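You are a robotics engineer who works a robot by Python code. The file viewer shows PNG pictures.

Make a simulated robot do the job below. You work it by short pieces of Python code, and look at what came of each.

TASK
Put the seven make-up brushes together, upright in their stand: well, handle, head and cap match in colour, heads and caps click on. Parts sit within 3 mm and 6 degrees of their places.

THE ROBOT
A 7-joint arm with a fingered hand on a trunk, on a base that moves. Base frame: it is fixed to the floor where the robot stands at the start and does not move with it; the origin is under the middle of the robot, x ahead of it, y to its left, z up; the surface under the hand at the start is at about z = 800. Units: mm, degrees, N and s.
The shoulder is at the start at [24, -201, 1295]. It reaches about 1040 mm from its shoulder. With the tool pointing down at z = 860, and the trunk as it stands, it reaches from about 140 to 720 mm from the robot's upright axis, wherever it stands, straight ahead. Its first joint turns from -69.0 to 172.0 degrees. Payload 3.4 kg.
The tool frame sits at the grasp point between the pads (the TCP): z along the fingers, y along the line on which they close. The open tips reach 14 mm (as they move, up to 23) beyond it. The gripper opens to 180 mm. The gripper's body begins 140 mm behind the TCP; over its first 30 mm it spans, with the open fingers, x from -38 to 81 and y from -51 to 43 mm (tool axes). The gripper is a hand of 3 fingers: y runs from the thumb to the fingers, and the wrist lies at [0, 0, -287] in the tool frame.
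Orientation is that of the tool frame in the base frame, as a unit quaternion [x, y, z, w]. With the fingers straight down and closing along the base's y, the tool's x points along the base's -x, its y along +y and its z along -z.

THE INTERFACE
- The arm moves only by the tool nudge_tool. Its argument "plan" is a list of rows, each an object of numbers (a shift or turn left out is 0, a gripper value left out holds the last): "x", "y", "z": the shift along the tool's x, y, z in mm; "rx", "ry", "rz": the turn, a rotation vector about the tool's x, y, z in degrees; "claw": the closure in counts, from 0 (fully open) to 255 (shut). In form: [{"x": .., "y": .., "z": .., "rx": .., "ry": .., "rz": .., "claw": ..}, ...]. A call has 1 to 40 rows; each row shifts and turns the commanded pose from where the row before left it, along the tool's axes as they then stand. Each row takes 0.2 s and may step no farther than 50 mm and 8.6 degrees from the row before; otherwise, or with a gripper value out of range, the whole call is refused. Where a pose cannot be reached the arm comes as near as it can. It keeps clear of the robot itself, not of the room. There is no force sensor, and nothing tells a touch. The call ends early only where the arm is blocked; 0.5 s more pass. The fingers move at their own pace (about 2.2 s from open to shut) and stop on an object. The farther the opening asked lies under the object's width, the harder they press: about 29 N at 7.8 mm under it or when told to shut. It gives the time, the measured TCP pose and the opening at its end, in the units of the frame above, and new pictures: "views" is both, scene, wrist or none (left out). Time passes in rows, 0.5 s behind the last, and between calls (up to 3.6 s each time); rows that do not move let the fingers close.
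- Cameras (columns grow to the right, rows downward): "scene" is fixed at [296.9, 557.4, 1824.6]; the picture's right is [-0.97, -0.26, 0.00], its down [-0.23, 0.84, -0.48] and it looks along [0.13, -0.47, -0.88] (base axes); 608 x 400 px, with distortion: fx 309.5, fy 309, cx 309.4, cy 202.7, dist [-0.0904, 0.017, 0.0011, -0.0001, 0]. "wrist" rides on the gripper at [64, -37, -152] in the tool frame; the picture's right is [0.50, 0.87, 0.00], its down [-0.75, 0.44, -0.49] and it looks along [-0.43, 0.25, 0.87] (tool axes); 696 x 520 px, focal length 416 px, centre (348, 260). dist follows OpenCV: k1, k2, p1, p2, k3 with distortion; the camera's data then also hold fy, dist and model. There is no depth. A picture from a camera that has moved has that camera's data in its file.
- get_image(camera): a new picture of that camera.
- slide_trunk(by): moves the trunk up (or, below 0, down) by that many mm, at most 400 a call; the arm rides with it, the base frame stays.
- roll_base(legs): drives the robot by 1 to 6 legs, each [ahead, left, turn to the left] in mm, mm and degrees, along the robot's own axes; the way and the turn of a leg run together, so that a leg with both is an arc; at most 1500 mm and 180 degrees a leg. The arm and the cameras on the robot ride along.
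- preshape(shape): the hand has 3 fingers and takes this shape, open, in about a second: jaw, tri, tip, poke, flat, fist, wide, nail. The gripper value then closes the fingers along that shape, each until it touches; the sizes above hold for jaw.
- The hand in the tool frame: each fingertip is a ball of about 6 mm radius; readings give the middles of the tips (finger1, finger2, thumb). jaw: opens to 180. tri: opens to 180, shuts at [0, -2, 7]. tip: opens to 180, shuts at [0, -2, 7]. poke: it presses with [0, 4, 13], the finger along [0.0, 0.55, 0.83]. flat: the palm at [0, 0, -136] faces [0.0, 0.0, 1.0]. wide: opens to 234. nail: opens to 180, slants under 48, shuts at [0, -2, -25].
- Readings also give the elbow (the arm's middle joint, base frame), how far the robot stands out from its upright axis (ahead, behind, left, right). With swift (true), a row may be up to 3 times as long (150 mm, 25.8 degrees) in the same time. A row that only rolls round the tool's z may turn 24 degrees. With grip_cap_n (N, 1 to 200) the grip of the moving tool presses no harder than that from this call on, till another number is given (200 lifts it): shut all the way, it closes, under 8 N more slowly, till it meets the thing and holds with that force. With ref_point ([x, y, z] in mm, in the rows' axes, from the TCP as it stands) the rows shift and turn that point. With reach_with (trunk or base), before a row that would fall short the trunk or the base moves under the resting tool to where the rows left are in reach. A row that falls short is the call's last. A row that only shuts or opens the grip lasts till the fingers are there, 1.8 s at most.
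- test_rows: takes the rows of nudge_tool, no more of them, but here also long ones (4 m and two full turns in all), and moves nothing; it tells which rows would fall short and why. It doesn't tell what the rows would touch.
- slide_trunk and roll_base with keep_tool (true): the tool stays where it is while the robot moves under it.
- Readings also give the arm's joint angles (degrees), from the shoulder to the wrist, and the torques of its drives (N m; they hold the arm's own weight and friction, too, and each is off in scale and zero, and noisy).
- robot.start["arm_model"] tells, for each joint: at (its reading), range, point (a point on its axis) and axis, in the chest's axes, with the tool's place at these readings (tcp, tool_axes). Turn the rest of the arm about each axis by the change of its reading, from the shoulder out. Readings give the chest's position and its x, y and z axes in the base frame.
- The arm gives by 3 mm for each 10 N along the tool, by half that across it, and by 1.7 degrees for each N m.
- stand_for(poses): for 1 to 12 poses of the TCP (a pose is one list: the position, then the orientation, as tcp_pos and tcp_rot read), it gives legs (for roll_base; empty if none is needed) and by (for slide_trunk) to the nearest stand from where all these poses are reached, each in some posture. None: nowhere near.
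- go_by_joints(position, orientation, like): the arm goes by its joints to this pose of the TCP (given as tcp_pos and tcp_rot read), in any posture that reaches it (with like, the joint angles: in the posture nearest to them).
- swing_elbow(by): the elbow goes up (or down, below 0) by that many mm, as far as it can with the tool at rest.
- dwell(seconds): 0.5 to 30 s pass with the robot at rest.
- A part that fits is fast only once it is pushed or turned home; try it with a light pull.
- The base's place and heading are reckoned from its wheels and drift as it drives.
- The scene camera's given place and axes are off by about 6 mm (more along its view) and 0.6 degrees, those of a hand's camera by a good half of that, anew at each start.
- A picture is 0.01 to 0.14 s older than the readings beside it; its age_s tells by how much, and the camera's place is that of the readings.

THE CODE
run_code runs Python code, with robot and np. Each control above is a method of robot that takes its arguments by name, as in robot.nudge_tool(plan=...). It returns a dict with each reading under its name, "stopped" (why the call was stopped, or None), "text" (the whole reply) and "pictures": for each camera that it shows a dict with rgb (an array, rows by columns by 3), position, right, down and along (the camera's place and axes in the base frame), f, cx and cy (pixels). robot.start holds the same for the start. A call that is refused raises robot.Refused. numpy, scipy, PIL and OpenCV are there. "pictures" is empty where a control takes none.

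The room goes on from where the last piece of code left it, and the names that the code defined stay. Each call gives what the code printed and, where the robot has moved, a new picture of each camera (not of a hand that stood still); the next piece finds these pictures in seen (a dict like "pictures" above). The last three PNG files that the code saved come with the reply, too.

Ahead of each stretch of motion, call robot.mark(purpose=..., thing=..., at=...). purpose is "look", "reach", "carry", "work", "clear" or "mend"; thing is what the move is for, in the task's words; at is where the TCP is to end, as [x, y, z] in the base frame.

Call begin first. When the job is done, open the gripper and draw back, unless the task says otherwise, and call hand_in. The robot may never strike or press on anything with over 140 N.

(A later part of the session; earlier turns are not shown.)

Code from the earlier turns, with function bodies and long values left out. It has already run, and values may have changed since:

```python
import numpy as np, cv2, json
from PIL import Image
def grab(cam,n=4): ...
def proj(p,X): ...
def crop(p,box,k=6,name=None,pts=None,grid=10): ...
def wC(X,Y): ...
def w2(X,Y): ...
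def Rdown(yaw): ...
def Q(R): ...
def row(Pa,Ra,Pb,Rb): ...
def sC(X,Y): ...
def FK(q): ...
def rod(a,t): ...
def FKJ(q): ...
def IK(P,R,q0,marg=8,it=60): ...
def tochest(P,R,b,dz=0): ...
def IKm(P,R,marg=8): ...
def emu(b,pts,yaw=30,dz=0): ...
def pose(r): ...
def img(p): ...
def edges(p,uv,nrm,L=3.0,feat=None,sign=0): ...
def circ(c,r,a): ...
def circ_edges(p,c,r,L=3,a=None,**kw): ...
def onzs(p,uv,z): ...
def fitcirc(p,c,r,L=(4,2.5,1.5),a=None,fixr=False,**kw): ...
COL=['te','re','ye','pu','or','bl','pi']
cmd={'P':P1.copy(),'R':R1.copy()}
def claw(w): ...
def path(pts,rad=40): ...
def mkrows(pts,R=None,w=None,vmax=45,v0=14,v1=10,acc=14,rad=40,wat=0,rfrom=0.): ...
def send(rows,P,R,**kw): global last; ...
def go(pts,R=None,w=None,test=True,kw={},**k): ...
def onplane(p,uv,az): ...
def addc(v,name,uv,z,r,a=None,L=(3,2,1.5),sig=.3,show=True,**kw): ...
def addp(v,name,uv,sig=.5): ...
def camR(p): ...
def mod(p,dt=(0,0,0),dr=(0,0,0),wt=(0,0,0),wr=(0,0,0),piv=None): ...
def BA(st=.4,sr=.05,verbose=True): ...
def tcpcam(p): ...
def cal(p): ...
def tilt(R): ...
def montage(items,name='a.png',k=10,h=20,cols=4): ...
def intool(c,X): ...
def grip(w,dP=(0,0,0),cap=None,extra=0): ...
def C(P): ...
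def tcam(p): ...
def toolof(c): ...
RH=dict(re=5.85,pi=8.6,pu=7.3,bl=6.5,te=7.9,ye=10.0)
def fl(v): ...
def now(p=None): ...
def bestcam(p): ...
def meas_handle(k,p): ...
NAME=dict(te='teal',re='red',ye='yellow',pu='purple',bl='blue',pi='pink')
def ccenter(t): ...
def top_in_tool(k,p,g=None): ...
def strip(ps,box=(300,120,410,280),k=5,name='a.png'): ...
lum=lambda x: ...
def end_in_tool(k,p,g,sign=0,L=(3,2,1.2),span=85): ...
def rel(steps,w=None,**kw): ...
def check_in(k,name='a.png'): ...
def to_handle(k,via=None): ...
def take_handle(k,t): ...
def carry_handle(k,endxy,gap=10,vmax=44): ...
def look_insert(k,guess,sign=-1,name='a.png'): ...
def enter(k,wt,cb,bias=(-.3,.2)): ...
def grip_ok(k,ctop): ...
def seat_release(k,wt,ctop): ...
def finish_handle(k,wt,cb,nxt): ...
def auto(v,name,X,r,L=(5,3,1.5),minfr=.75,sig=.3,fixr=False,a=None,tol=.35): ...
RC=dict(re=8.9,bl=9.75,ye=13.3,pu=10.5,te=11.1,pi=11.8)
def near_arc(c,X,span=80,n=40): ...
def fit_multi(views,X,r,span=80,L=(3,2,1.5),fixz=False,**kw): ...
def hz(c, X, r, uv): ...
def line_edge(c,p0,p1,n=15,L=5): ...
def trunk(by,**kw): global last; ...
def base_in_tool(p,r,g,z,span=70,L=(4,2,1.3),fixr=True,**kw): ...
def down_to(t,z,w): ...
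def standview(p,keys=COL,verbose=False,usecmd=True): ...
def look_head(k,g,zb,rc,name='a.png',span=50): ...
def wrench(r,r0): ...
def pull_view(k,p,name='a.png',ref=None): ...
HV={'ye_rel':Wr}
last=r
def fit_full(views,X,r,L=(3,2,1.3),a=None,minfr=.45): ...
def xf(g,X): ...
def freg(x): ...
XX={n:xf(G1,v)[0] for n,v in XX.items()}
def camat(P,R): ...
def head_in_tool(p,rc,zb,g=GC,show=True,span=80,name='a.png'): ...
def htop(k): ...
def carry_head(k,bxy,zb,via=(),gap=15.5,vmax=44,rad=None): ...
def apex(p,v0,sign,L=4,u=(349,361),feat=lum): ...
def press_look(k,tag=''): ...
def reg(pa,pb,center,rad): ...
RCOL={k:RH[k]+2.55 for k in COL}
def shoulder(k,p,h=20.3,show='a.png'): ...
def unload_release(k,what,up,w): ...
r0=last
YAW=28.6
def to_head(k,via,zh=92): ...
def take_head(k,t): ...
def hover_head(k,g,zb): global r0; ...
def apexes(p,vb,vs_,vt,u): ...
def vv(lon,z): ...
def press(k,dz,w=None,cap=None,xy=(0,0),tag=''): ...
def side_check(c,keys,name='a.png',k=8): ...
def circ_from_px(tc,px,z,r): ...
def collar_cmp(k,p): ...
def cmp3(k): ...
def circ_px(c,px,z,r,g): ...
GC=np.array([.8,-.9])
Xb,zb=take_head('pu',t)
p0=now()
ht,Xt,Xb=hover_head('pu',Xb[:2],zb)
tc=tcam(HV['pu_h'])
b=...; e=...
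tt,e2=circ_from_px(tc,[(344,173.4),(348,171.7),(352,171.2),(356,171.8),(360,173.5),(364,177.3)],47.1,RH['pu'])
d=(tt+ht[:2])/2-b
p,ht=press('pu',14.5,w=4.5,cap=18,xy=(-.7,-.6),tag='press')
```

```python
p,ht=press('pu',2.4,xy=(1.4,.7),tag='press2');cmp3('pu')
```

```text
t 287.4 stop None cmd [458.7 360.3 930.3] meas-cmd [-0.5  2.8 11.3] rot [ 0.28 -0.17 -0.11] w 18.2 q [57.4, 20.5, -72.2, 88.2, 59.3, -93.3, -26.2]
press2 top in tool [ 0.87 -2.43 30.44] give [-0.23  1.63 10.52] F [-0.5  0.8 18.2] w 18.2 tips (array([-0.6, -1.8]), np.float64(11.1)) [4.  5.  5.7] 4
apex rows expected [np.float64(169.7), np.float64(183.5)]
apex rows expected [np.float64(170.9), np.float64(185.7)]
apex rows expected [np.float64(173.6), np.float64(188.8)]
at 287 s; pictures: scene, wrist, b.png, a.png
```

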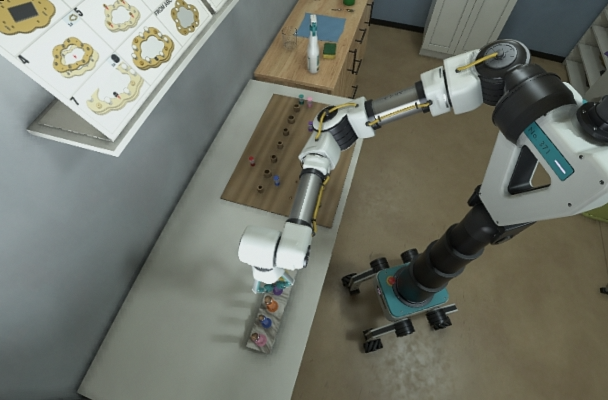

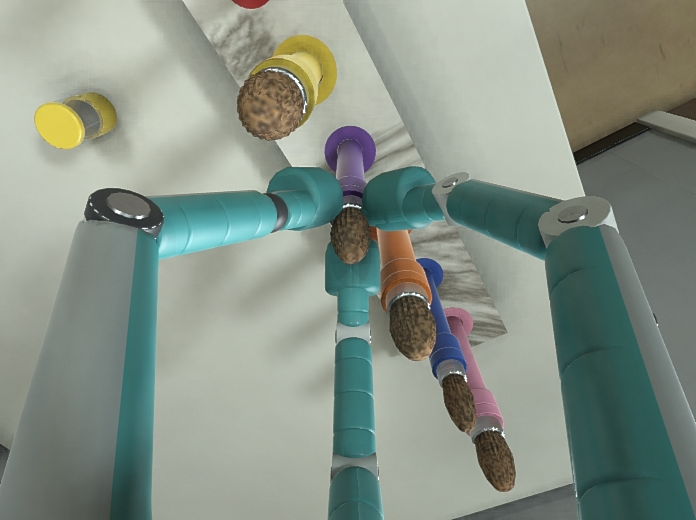

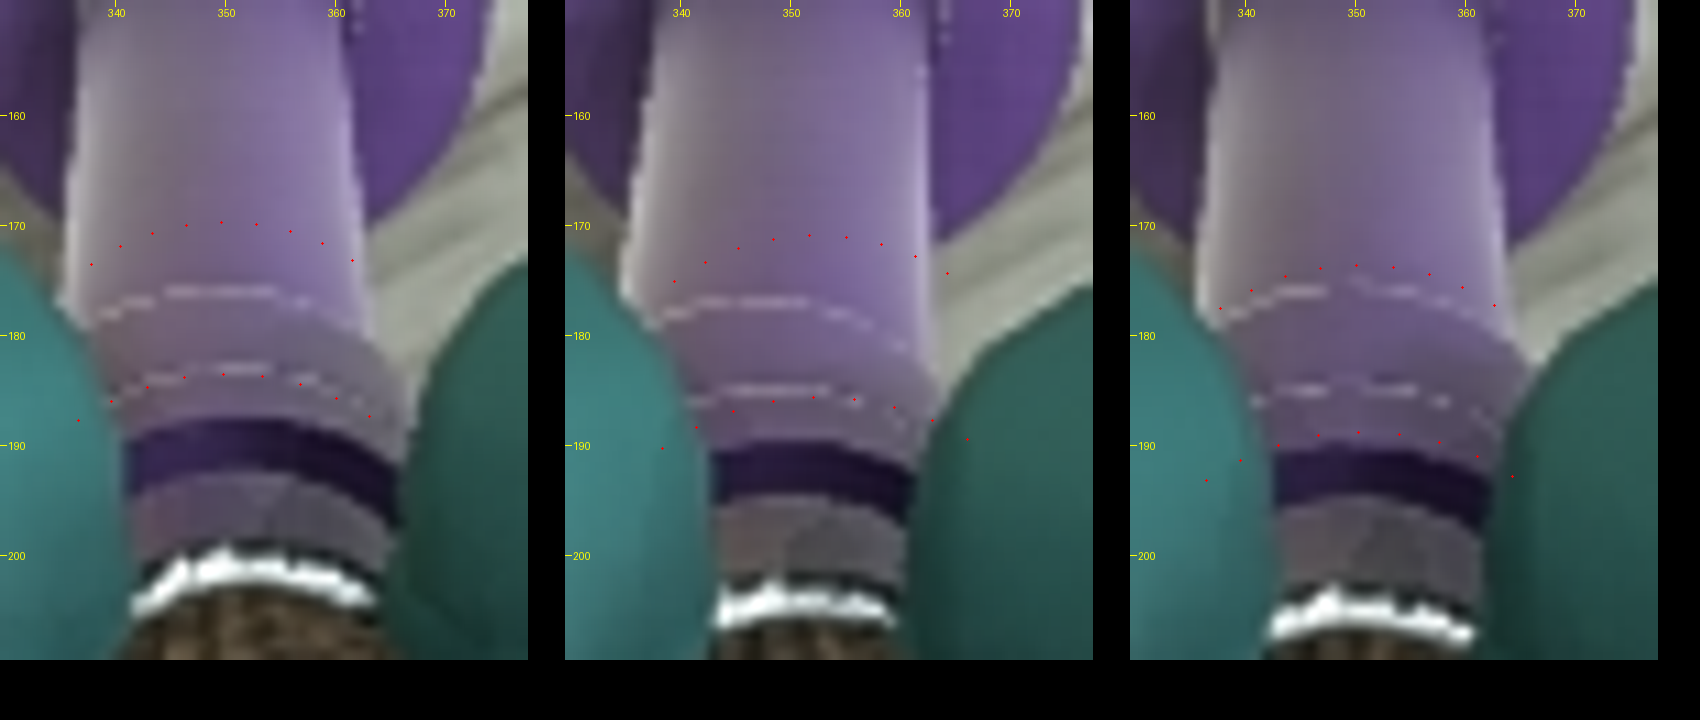

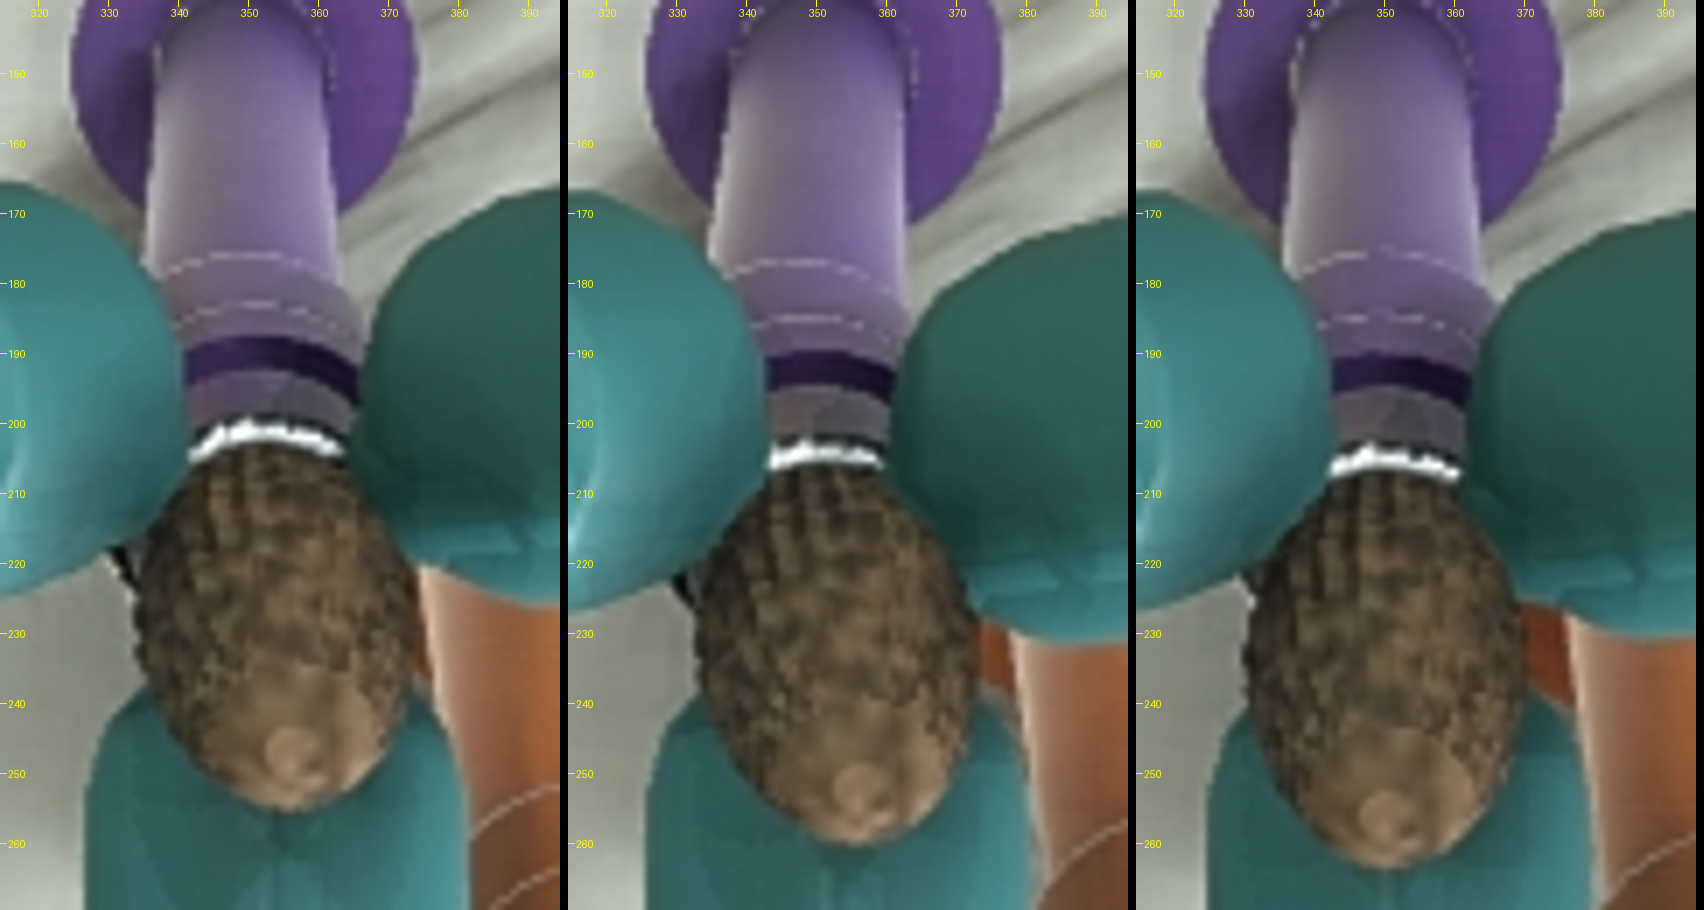

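```python
r=unload_release('pu','head',9.5,16.1+15)
p=grab('wrist',4);c=shoulder('pu',p);HV['pu_done']=p
side_check(c,['or','bl','pi','ye'],name='b.png')
```

```text
t 289.2 stop None cmd [458.7 360.3 939.8] meas-cmd [-1.7  2.   2. ] rot [-0.06  0.22  0.  ] w 31.3 q [57.3, 20.8, -72.2, 89.1, 59.5, -93.9, -25.7]
pu ['ye', 'pu', 'bl', 'pi'] lat 0.0 lon -0.55 r 9.87 model r 9.95 excess height if upright -2.2 q 0.07
at 289 s; pictures: scene, wrist, a.png, b.png
```

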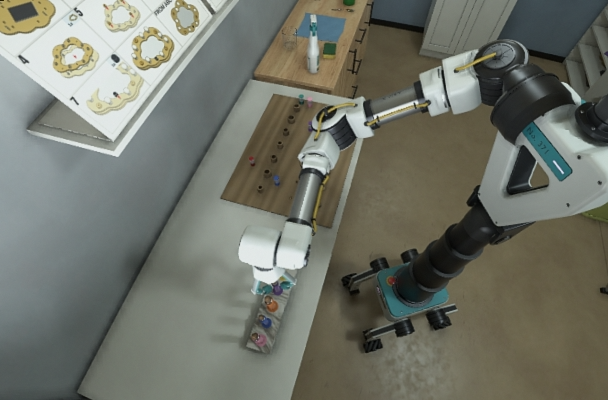

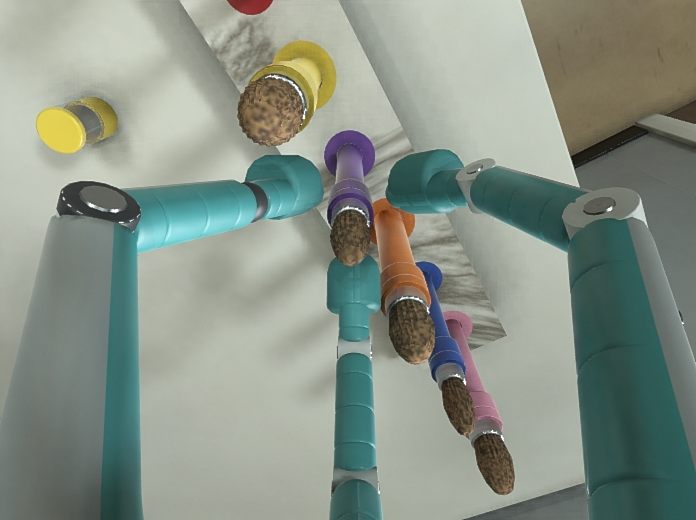

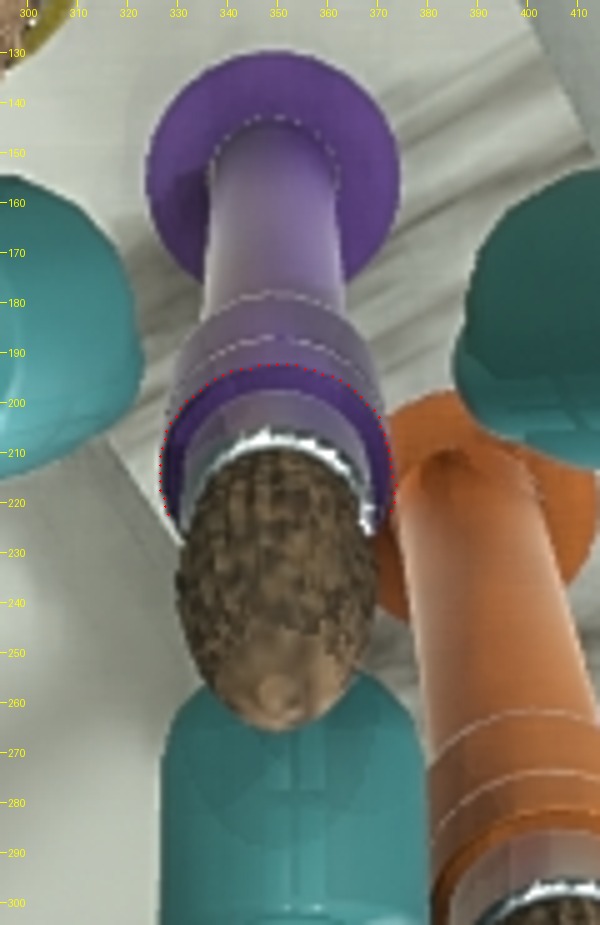

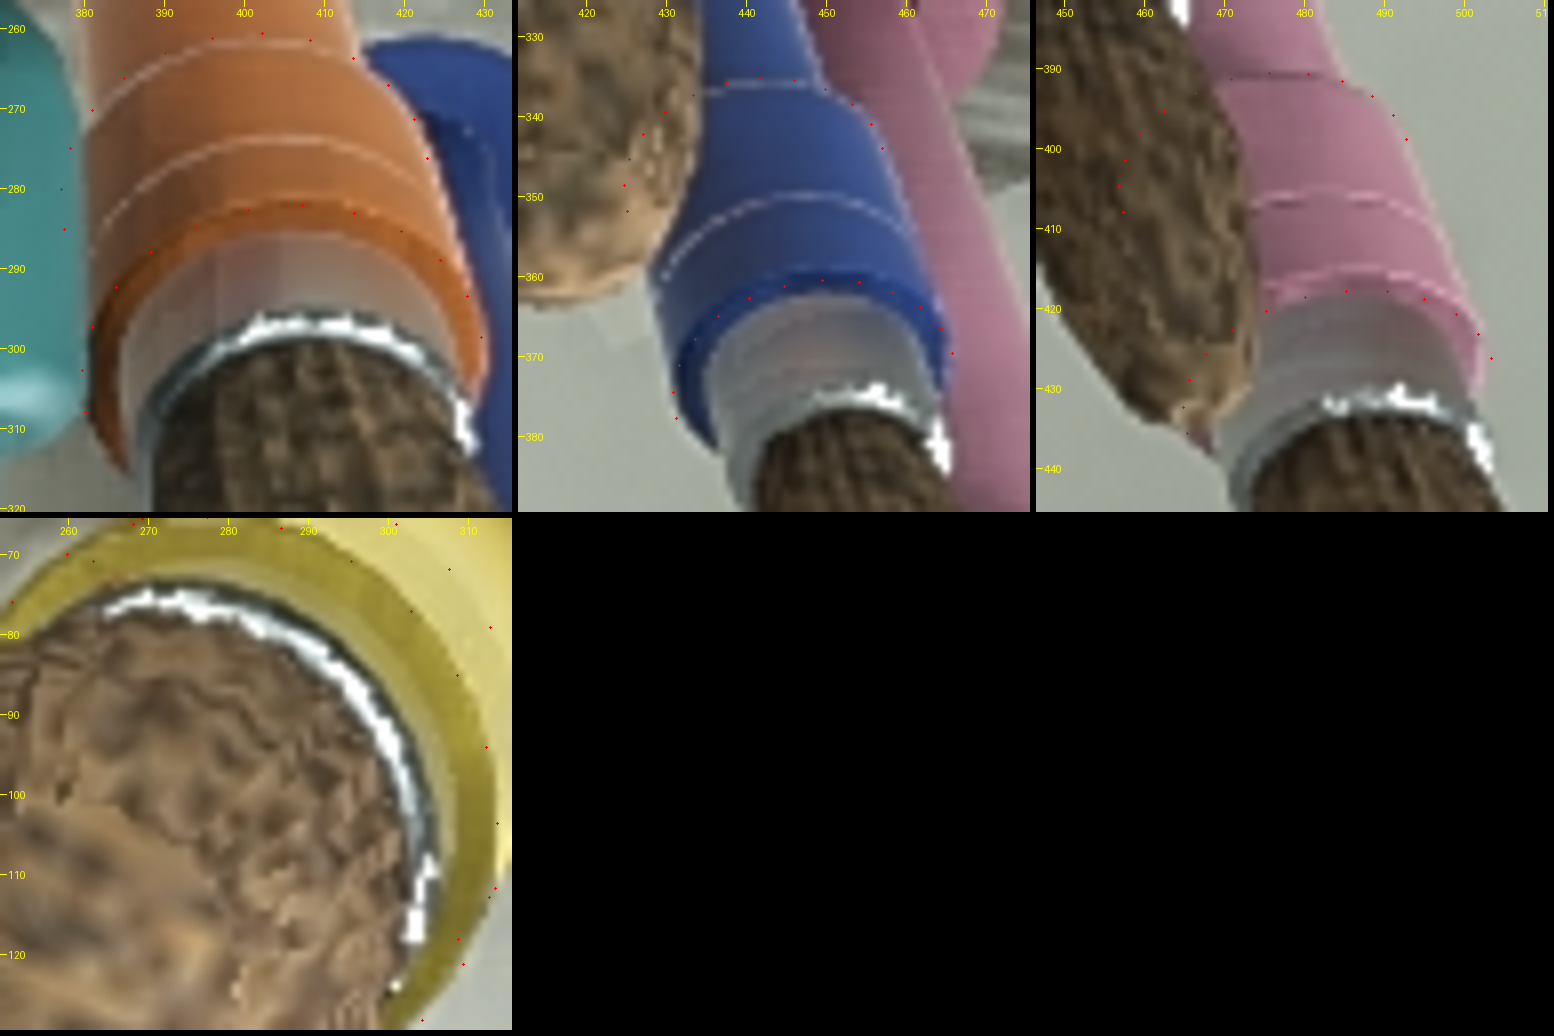

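```python
p=grab('wrist',8);c,ks,dx=standview(p)
it=[]
def item(pp,j):
    cc=cal(pp)
    v=cc['position']-htop(j);print(j,'view angle',np.degrees(np.arctan2(np.hypot(*v[:2]),v[2])).round(1),'dist',np.linalg.norm(v).round())
    return (pp,proj(cc,htop(j)+[0,0,4])[0],np.zeros((0,2)))
it=[item(p,'pi'),item(HV['pu_h'],'pi'),item(p,'bl'),item(HV['te_done'],'or'),item(HV['te_h'],'or'),item(HV['te_done'],'ye')]
montage(it,'a.png',k=11,h=25,cols=3)
```

```text
pi view angle 50.4 dist 285.0
pi view angle 48.1 dist 296.0
bl view angle 42.8 dist 248.0
or view angle 56.3 dist 323.0
or view angle 53.3 dist 335.0
ye view angle 42.7 dist 244.0
at 289 s; pictures: a.png
```

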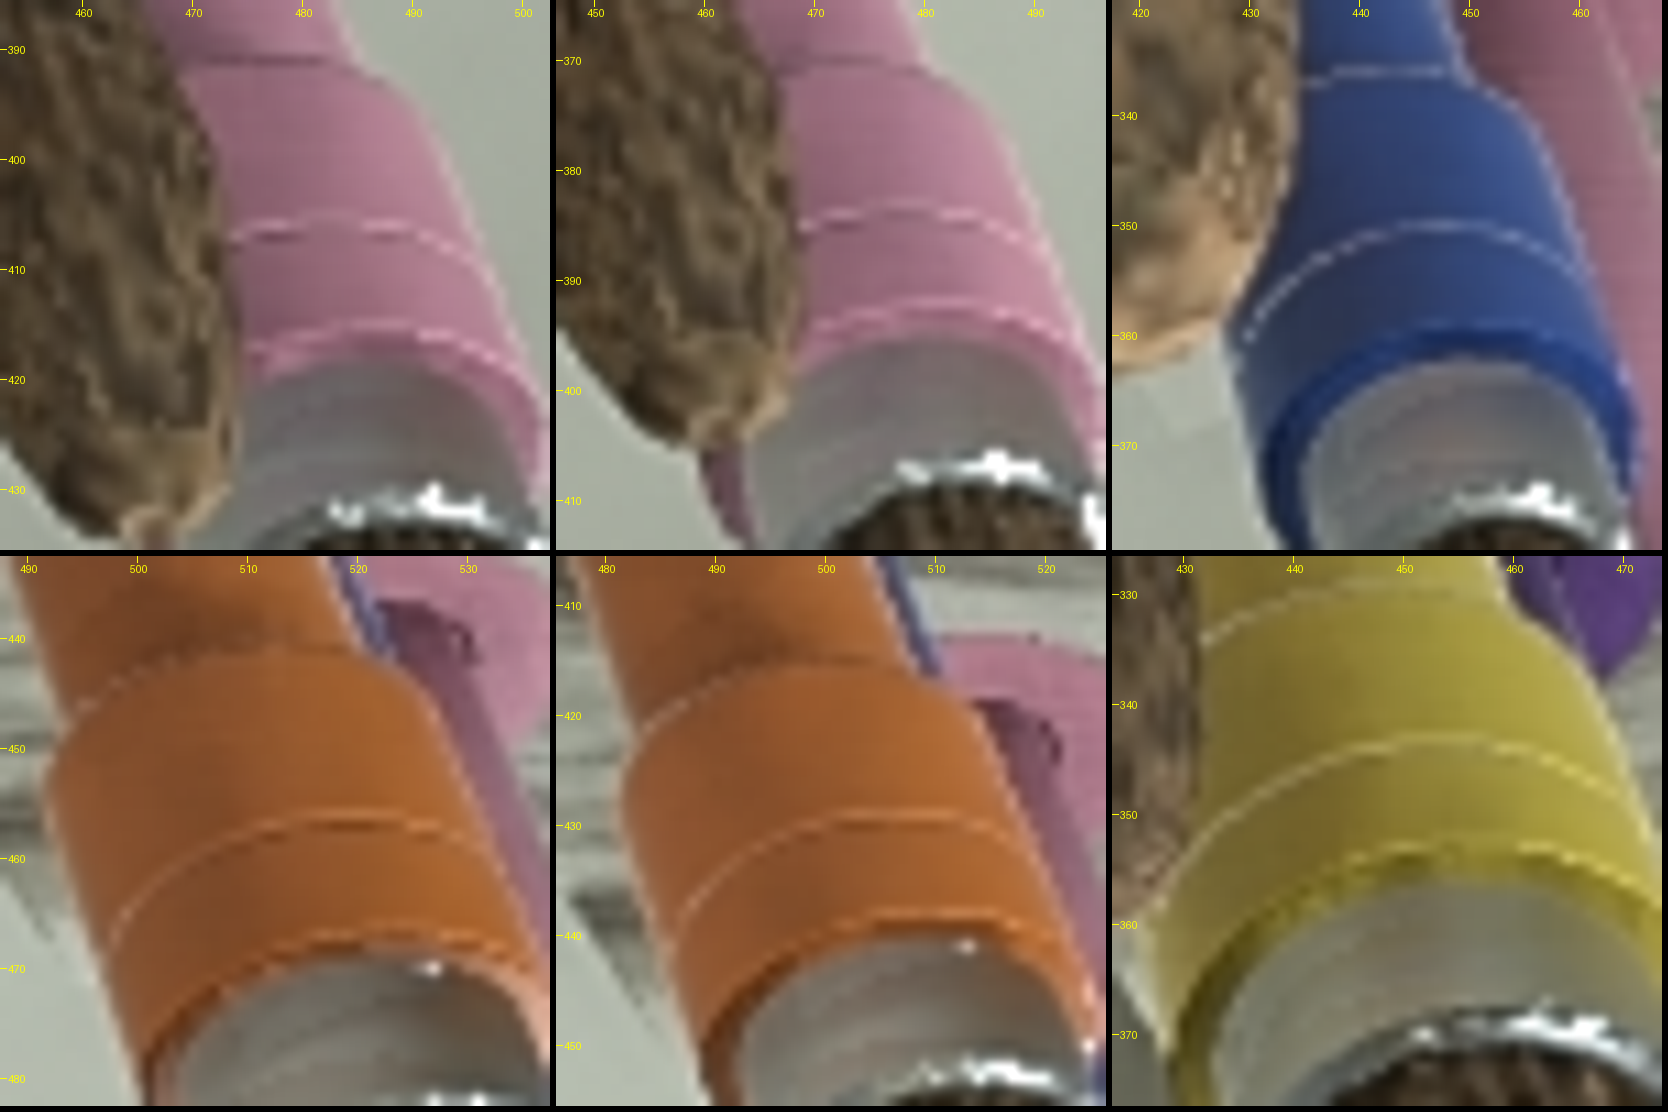

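```python
print({j:XX['cap_'+j].round(1) for j in COL},RC)
R=Rdown(YAW)
for j in COL:
    X=XX['cap_'+j];top=843.5 if j=='ye' else 852
    for zt in (top+55,top-7):
        pts=[[cmd['P'][0],cmd['P'][1],1010],[480,130,1010] if j!='ye' else [500,330,1010],[X[0],X[1],top+60],[X[0],X[1],zt]]
        rows=[];P=cmd['P']
        for q in pts:
            rows.append(row(P,R,np.array(q,float),R));P=np.array(q,float)
        print(j,zt,robot.test_rows(plan=rows)['text'][:330])
for j in ['pi','te']:
    X=htop(j);rows=[];P=cmd['P']
    for q in [[P[0],P[1],1030],[X[0],X[1],1035]]:
        rows.append(row(P,R,np.array(q,float),R));P=np.array(q,float)
    print(j,robot.test_rows(plan=rows)['text'][:330])
print([(j['range']) for j in robot.start['arm_model']['joints']] if 'joints' in robot.start['arm_model'] else robot.start['arm_model'])
```

```text
{'te': array([ 618.9, -492. ,  853.1]), 're': array([ 715.9, -101.9,  851. ]), 'ye': array([595.1, 255.3, 844. ]), 'pu': array([ 536.5, -341.4,  852.1]), 'or': array([ 447.6, -359.5,  853.3]), 'bl': array([591.6, -39.2, 852.4]), 'pi': array([ 577.9, -483.1,  853.2])} {'re': 8.9, 'bl': 9.75, 'ye': 13.3, 'pu': 10.5, 'te': 11.1, 'pi': 11.8, 'or': 12.5}
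te 907 every row is in reach
fingertips at the last pose, as now bent (base frame): [[595.0, -490.0, 901.0], [628.0, -471.0, 901.0], [627.0, -509.0, 901.0]]
te 845 would fall short: row 4 (row 4: the arm is stretched; short by 23.0 mm and 0.0 degrees; the last pose is in reach with the trunk moved by -50.0 mm; with reach_with the robot looks for a place from which the rows are in reach)
fingertips at the last pose, as now bent (base frame): [[595.0, -489.0, 839.0], [628.0, -471.0, 839.0], 
re 907 every row is in reach
fingertips at the last pose, as now bent (base frame): [[692.0, -100.0, 902.0], [725.0, -81.0, 902.0], [724.0, -119.0, 902.0]]
re 845 every row is in reach
fingertips at the last pose, as now bent (base frame): [[692.0, -99.0, 840.0], [725.0, -81.0, 840.0], [725.0, -119.0, 840.0]]
ye 898.5 every row is in reach
fingertips at the last pose, as now bent (base frame): [[571.0, 258.0, 893.0], [605.0, 276.0, 893.0], [604.0, 238.0, 893.0]]
ye 836.5 every row is in reach
fingertips at the last pose, as now bent (base frame): [[572.0, 258.0, 831.0], [605.0, 276.0, 831.0], [604.0, 238.0, 831.0]]
pu 907 every row is in reach
fingertips at the last pose, as now bent (base frame): [[512.0, -339.0, 901.0], [546.0, -321.0, 901.0], [545.0, -359.0, 901.0]]
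pu 845 every row is in reach
fingertips at the last pose, as now bent (base frame): [[513.0, -339.0, 839.0], [546.0, -321.0, 839.0], [545.0, -359.0, 839.0]]
or 907 every row is in reach
fingertips at the last pose, as now bent (base frame): [[424.0, -357.0, 901.0], [457.0, -339.0, 901.0], [456.0, -377.0, 901.0]]
or 845 every row is in reach
fingertips at the last pose, as now bent (base frame): [[424.0, -357.0, 839.0], [457.0, -339.0, 839.0], [456.0, -377.0, 839.0]]
bl 907 every row is in reach
fingertips at the last pose, as now bent (base frame): [[568.0, -37.0, 902.0], [601.0, -19.0, 902.0], [600.0, -57.0, 902.0]]
bl 845 every row is in reach
fingertips at the last pose, as now bent (base frame): [[568.0, -37.0, 840.0], [601.0, -19.0, 840.0], [600.0, -57.0, 840.0]]
pi 907 every row is in reach
fingertips at the last pose, as now bent (base frame): [[554.0, -481.0, 901.0], [587.0, -463.0, 901.0], [586.0, -501.0, 901.0]]
pi 845 every row is in reach
fingertips at the last pose, as now bent (base frame): [[554.0, -481.0, 839.0], [587.0, -463.0, 839.0], [586.0, -501.0, 839.0]]
pi every row is in reach
fingertips at the last pose, as now bent (base frame): [[439.0, 518.0, 1030.0], [472.0, 536.0, 1030.0], [471.0, 498.0, 1030.0]]
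te every row is in reach
fingertips at the last pose, as now bent (base frame): [[431.0, 206.0, 1030.0], [464.0, 224.0, 1030.0], [464.0, 186.0, 1030.0]]
{'at': [30.74, 106.64, -16.5, 132.04, 110.04, -90.92, -54.49], 'range': [[-66.0, 170.0], [-23.0, 147.0], [-147.0, 147.0], [2.0, 144.0], [-164.0, 164.0], [-115.0, 115.0], [-172.0, 172.0]], 'point': [[18.5, -118.4, 1.3], [18.5, -193.3, 1.7], [1.6, -303.8, 30.8], [-7.1, -564.0, 106.8], [102.6, -522.5, 121.0], [337.6, -436.1, 127.7], [338.5, -436.7, 72.7]], 'axis': [[-0.0001, -1.0, 0.0059], [-0.8589, -0.0029, -0.5122], [-0.1468, -0.9566, 0.2516], [-0.2265, 0.2801, 0.9328], [0.8134, 0.5813, 0.0229], [0.581, -0.8137, 0.0181], [0.0162, -0.0107, -0.9998]], 'slides': [False, False, False, False, False, False, False], 'tcp': [342.2, -439.1, -159.4], 'tool_axes': [[-0.9999, -0.0005, -0.0162], [-0.0003, 0.9999, -0.0107], [0.0162, -0.0107, -0.9998]]}
at 289 s; pictures: scene, wrist
```

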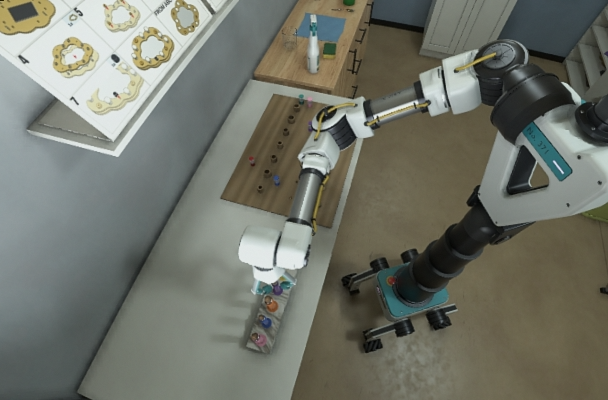

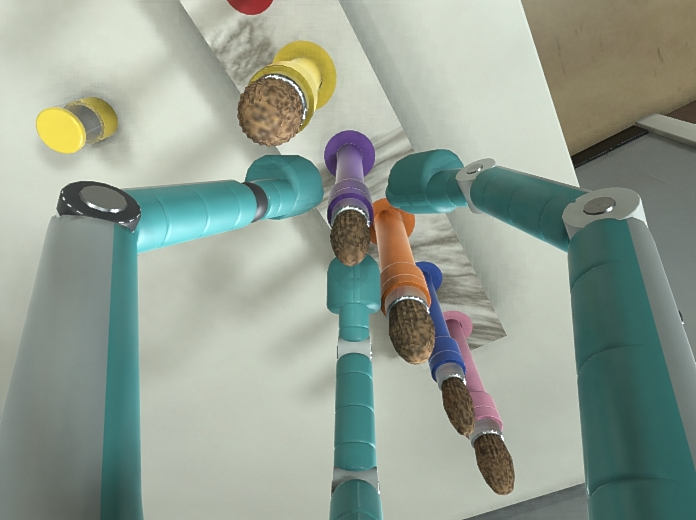

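```python
CP={j:XX['cap_'+j].copy() for j in COL}
for j in COL: CP[j][2]=844.1 if j=='ye' else 852.1
X,r_,q,E=fit_multi([c],CP['ye'],RC['ye'],fixz=True,span=180,L=(5,3,1.5));print('yellow top from here',X,r_,q)
CP['ye']=X
ZT=-7.;HC=43.5
def to_cap(k,via,zh=52,zup=1000):
    robot.mark(purpose='reach',thing=NAME[k]+' cap',at=fl(CP[k]+[0,0,ZT]))
    R=Rdown(YAW);tg=C(CP[k]+[0,0,zh])-R@np.r_[GC,0];p0=cmd['P']
    pts=[[p0[0],p0[1],zup]]+[C(v) for v in via]+[tg+[0,0,22],tg]
    r=go(pts,R,w=2*RC[k]+17,v0=14,acc=14,vmax=48,v1=8,rad=[16]+[80]*len(via)+[20],wat=3)
    return look_cap(k)
def look_cap(k,g=None):
    p=grab('wrist',4);HV[k+'_chov']=p;c=bestcam(p)
    X,r_,q,E=fit_multi([c],CP[k] if g is None else g,RC[k],fixz=True,span=180,L=(7,4,2.5,1.5));t=intool(c,X)
    X2,r2,q2,E2=fit_multi([c],X-[0,0,HC],RC[k],fixz=True,span=80,L=(3,2,1.3))
    print(k,'top',X.round(1),'r',round(r_,2),round(q,2),'base',X2.round(1),round(r2,2),round(q2,2),'model',RC[k],'in tool',t.round(2),intool(c,X2).round(2))
    montage([(p,proj(c,X-[0,0,20])[0],np.r_[E[0],E2[0]])],k=8,h=50);return t
k='ye'
t=to_cap('ye',[[560,285,985]])
```

```text
yellow top from here [593.74226805 256.66321891 844.1       ] 13.777094541227216 0.32597550412371046
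t 291.6 stop None cmd [595.2 256.9 894.7] meas-cmd [-1.8  2.5  2.2] rot [ 0.11  0.03 -0.22] w 44.9 q [57.5, 28.3, -70.3, 73.3, 61.8, -84.5, -46.7]
ye top [595.  256.5 844.1] r 13.29 0.17 base [595.  256.6 800.6] 12.86 0.08 model 13.3 in tool [-0.03 -1.62 51.58] [-0.18 -1.61 95.08]
at 292 s; pictures: scene, wrist, a.png
```

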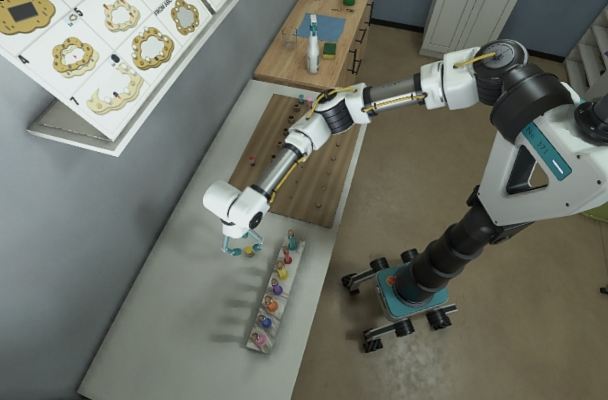

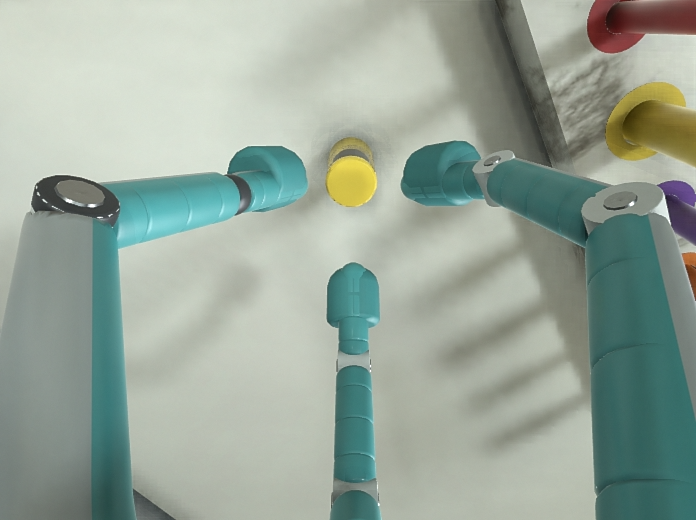

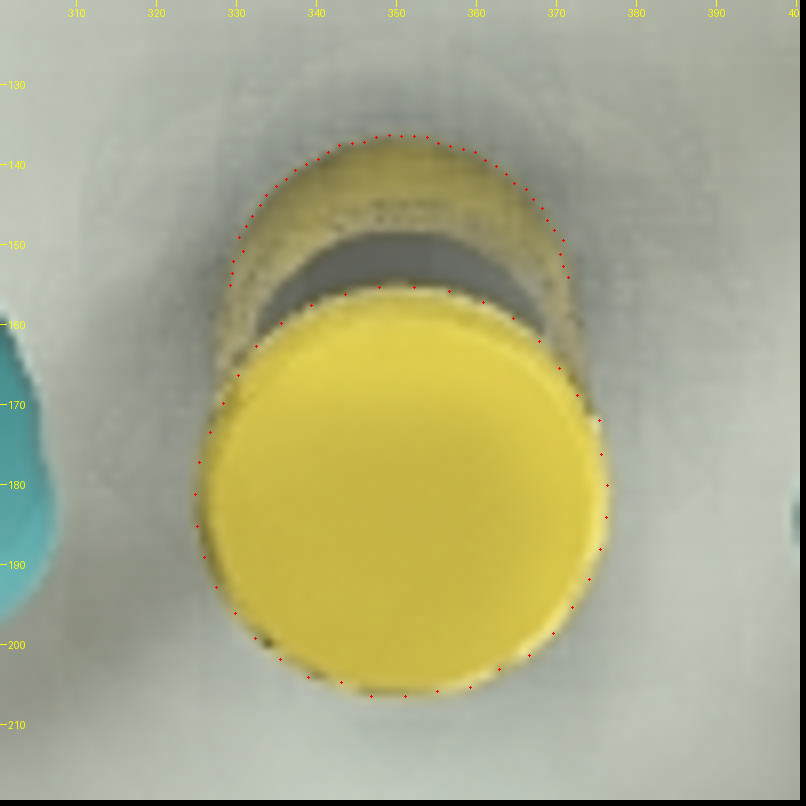

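```python
def cap_in_tool(p,k,zt,g=None,show=True,name='a.png',span=45):
    g=GC if g is None else g
    Xt,rt,q,e=base_in_tool(p,RC[k],g,zt,span=179,L=(5,3,1.5),fixr=False)
    Xb,rb,q2,e2=base_in_tool(p,RC[k]-.4,Xt[:2],zt+HC,span=span,L=(4,2.5,1.3))
    print('cap top',Xt.round(2),'r',round(rt,2),round(q,2),'base',Xb.round(2),round(q2,2))
    if show:crop(p,(300,140,410,280),6,name,pts=np.r_[e,e2])
    return Xt,rt,Xb
def down_cap(k,t):
    r=down_to(t,ZT,2*RC[k]+12)
    p=grab('wrist',4);zc=intool(cal(p),CP[k])[2];zr=last['tcp_pos'][2]-.8-CP[k][2];z=(zc+zr+2*ZT)/4
    print('z by camera',round(zc,1),'by reading',round(zr,1));HV[k+'_cpre']=p
    Xt,rt,Xb=cap_in_tool(p,k,z,span=75);return Xt,rt,Xb
GC=np.array([.6,-.7])
Xt,rt,Xb=down_cap('ye',t)
```

```text
t 293.1 stop None cmd [596.2 256.4 836.1] meas-cmd [-0.6  1.8  1.4] rot [ 0.14 -0.08 -0.22] w 39.6 q [54.6, 24.8, -71.6, 65.0, 59.9, -78.4, -50.0]
z by camera -6.6 by reading -7.4
cap top [ 0.19 -0.   -7.  ] r 13.05 0.09 base [ 0.23 -0.09 36.5 ] 0.06
at 293 s; pictures: scene, wrist, a.png
```

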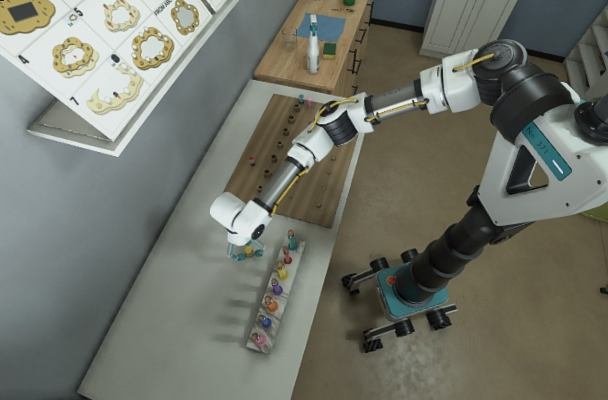

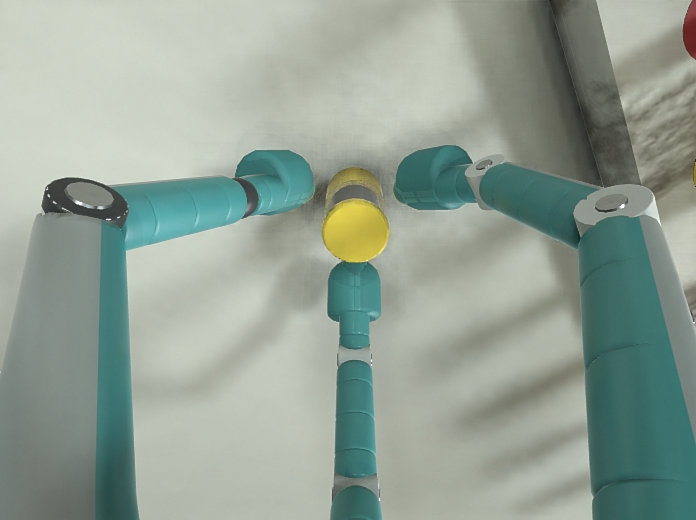

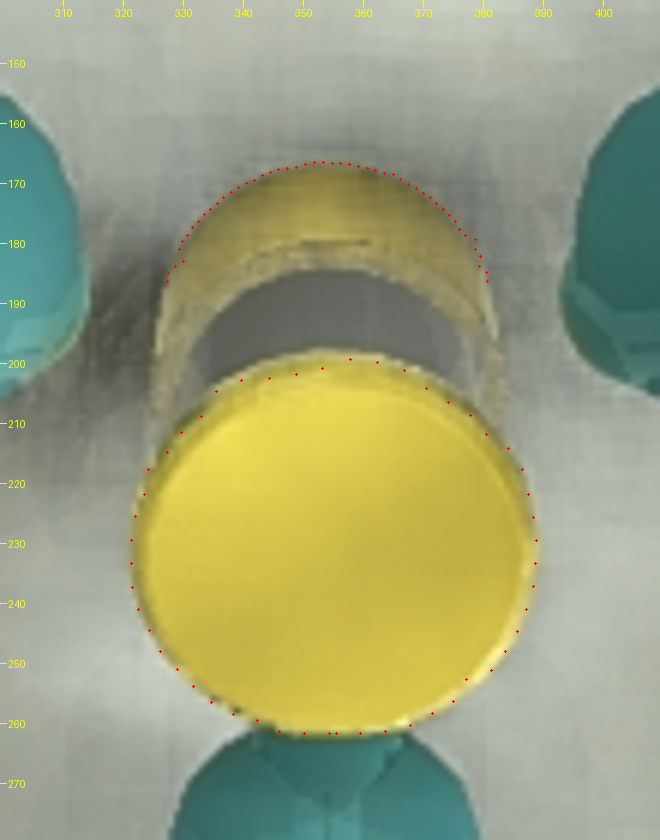

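```python
def grip_cap(k,zt,d=(0,0,0)):
    r=grip(2*(RC[k]-.3)-7.5,cmd['R']@np.array(d,float),cap=6,extra=1);print(ccenter(r['fingertips']))
    p2=grab('wrist',4);Xt,rt,Xb=cap_in_tool(p2,k,zt,show=False);HV[k+'_cg']=p2
    strip([HV[k+'_cpre'],p2],(305,145,405,285),6);return Xt,rt,Xb
Xt,rt,Xb=grip_cap('ye',-7.)
```

```text
t 294.6 stop None cmd [596.2 256.4 836.1] meas-cmd [-0.7  1.9  1.4] rot [ 0.14 -0.08 -0.22] w 24.4 q [54.6, 24.8, -71.6, 65.0, 59.9, -78.4, -50.0]
tips [[13.2, 7.5, 6.8], [-15.2, 8.6, 7.0], [-0.2, -17.6, 7.1]]
(array([-1.3, -0.9]), np.float64(16.8))
cap top [ 0.28 -0.97 -7.  ] r 13.07 0.11 base [ 0.26 -1.47 36.5 ] 0.06
at 295 s; pictures: scene, wrist, a.png
```

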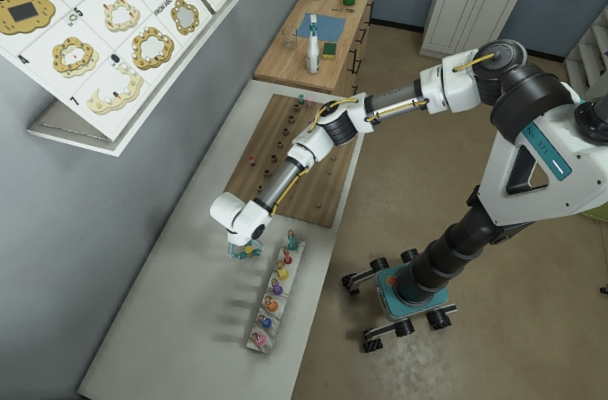

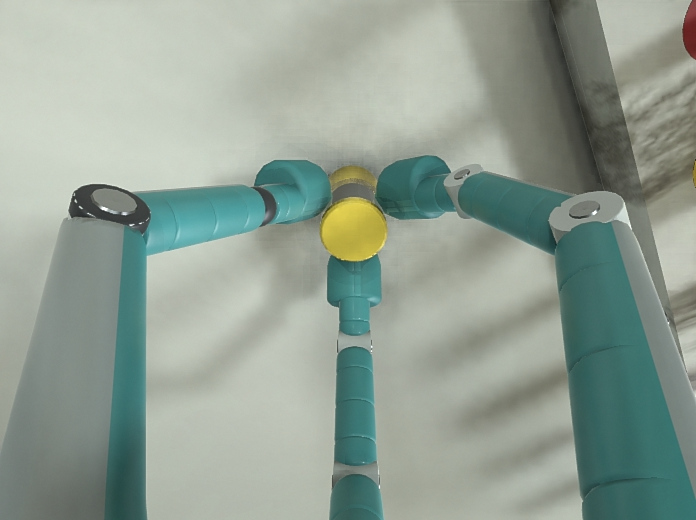

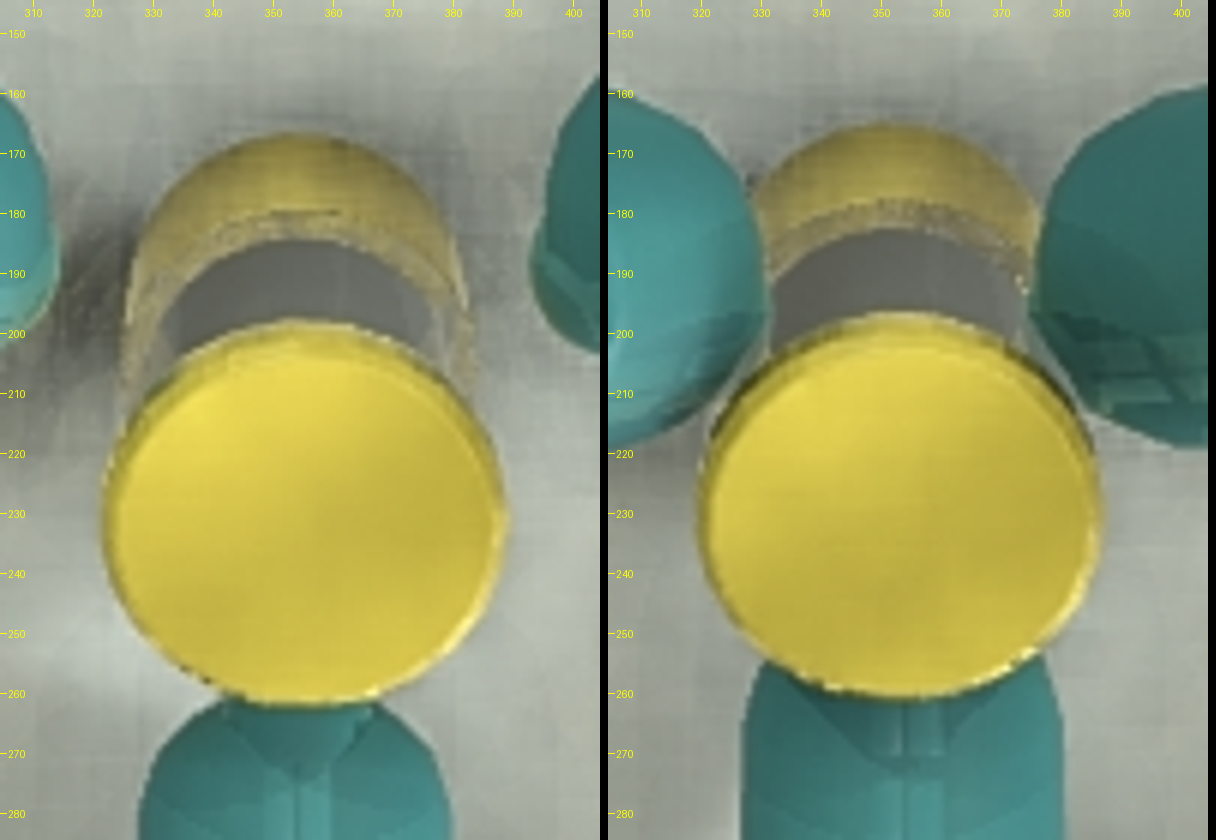

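```python
HS=18.7   # collar shoulder above the handle top
def carry_cap(k,bxy,zb,via=(),hb=66,vmax=44,rad=None,lead=16):
    h=htop(k);robot.mark(purpose='carry',thing=NAME[k]+' cap',at=fl(h+[0,0,HS+zb]))
    tg=C(h-cmd['R']@np.r_[bxy,zb+hb])
    pts=[C(v) for v in via]+[tg+[0,0,lead],tg]
    return go(pts,v0=8,acc=9,vmax=vmax,v1=5,rad=rad or [50]*(len(pts)-2)+[14])
def hover_cap(k,zt,g):
    global r0
    p=grab('wrist',5);HV[k+'_ch']=p;r0=last
    c,ks,dx=standview(p);ht=intool(c,htop(k));Pt,Rt=toolof(c)
    print('wells',ks,'tool-cmd',(Pt-cmd['P']).round(2),'handle top in tool',ht.round(2))
    Xt,rt,q,e=base_in_tool(p,RC[k],g,zt,span=179,L=(5,3,1.5),fixr=False)
    Xb,rb,q2,e2=base_in_tool(p,RC[k]-.4,g,zt+HC,span=45,L=(4,2.5,1.3))
    Xs,rs,q3,e3=base_in_tool(p,RCOL[k],ht[:2],ht[2]-HS,span=70,L=(2.5,1.5,1.2))
    print('cap top',Xt.round(2),'r',round(rt,2),round(q,2),'base',Xb.round(2),round(q2,2),'shoulder',Xs.round(2),round(q3,2))
    im=Image.new('RGB',(1700,960));bx=(318,115,388,195);im.paste(crop(p,bx,12),(0,0));im.paste(crop(p,bx,12,pts=np.r_[e2,e3]),(850,0));im.save('a.png')
    strip([HV[k+'_cg'],p],(310,150,400,270),7,'b.png')
    return ht,Xt,rt,Xb,Xs
p0=now()
r=carry_cap('ye',Xb[:2],36.5,via=[[p0[0],p0[1],900],[545,275,1028]],rad=[40,60,14])
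ht,Xt,rt,Xb,Xs=hover_cap('ye',-7.,Xb[:2])
```

```text
t 297.5 stop None cmd [ 458.2  307.9 1011.5] meas-cmd [-1.6  1.7  2.3] rot [ 0.14 -0.08 -0.22] w 24.8 q [59.5, 29.3, -68.0, 102.9, 64.9, -100.9, -22.1]
wells ['re', 'ye', 'bl', 'pi'] tool-cmd [-1.96  1.06  1.62] handle top in tool [ -0.    -2.12 102.72]
cap top [-0.33 -0.58 -7.  ] r 13.08 0.08 base [ 0.33 -1.37 36.5 ] 0.08 shoulder [ 0.11 -2.34 84.02] 0.06
at 298 s; pictures: scene, wrist, a.png, b.png
```

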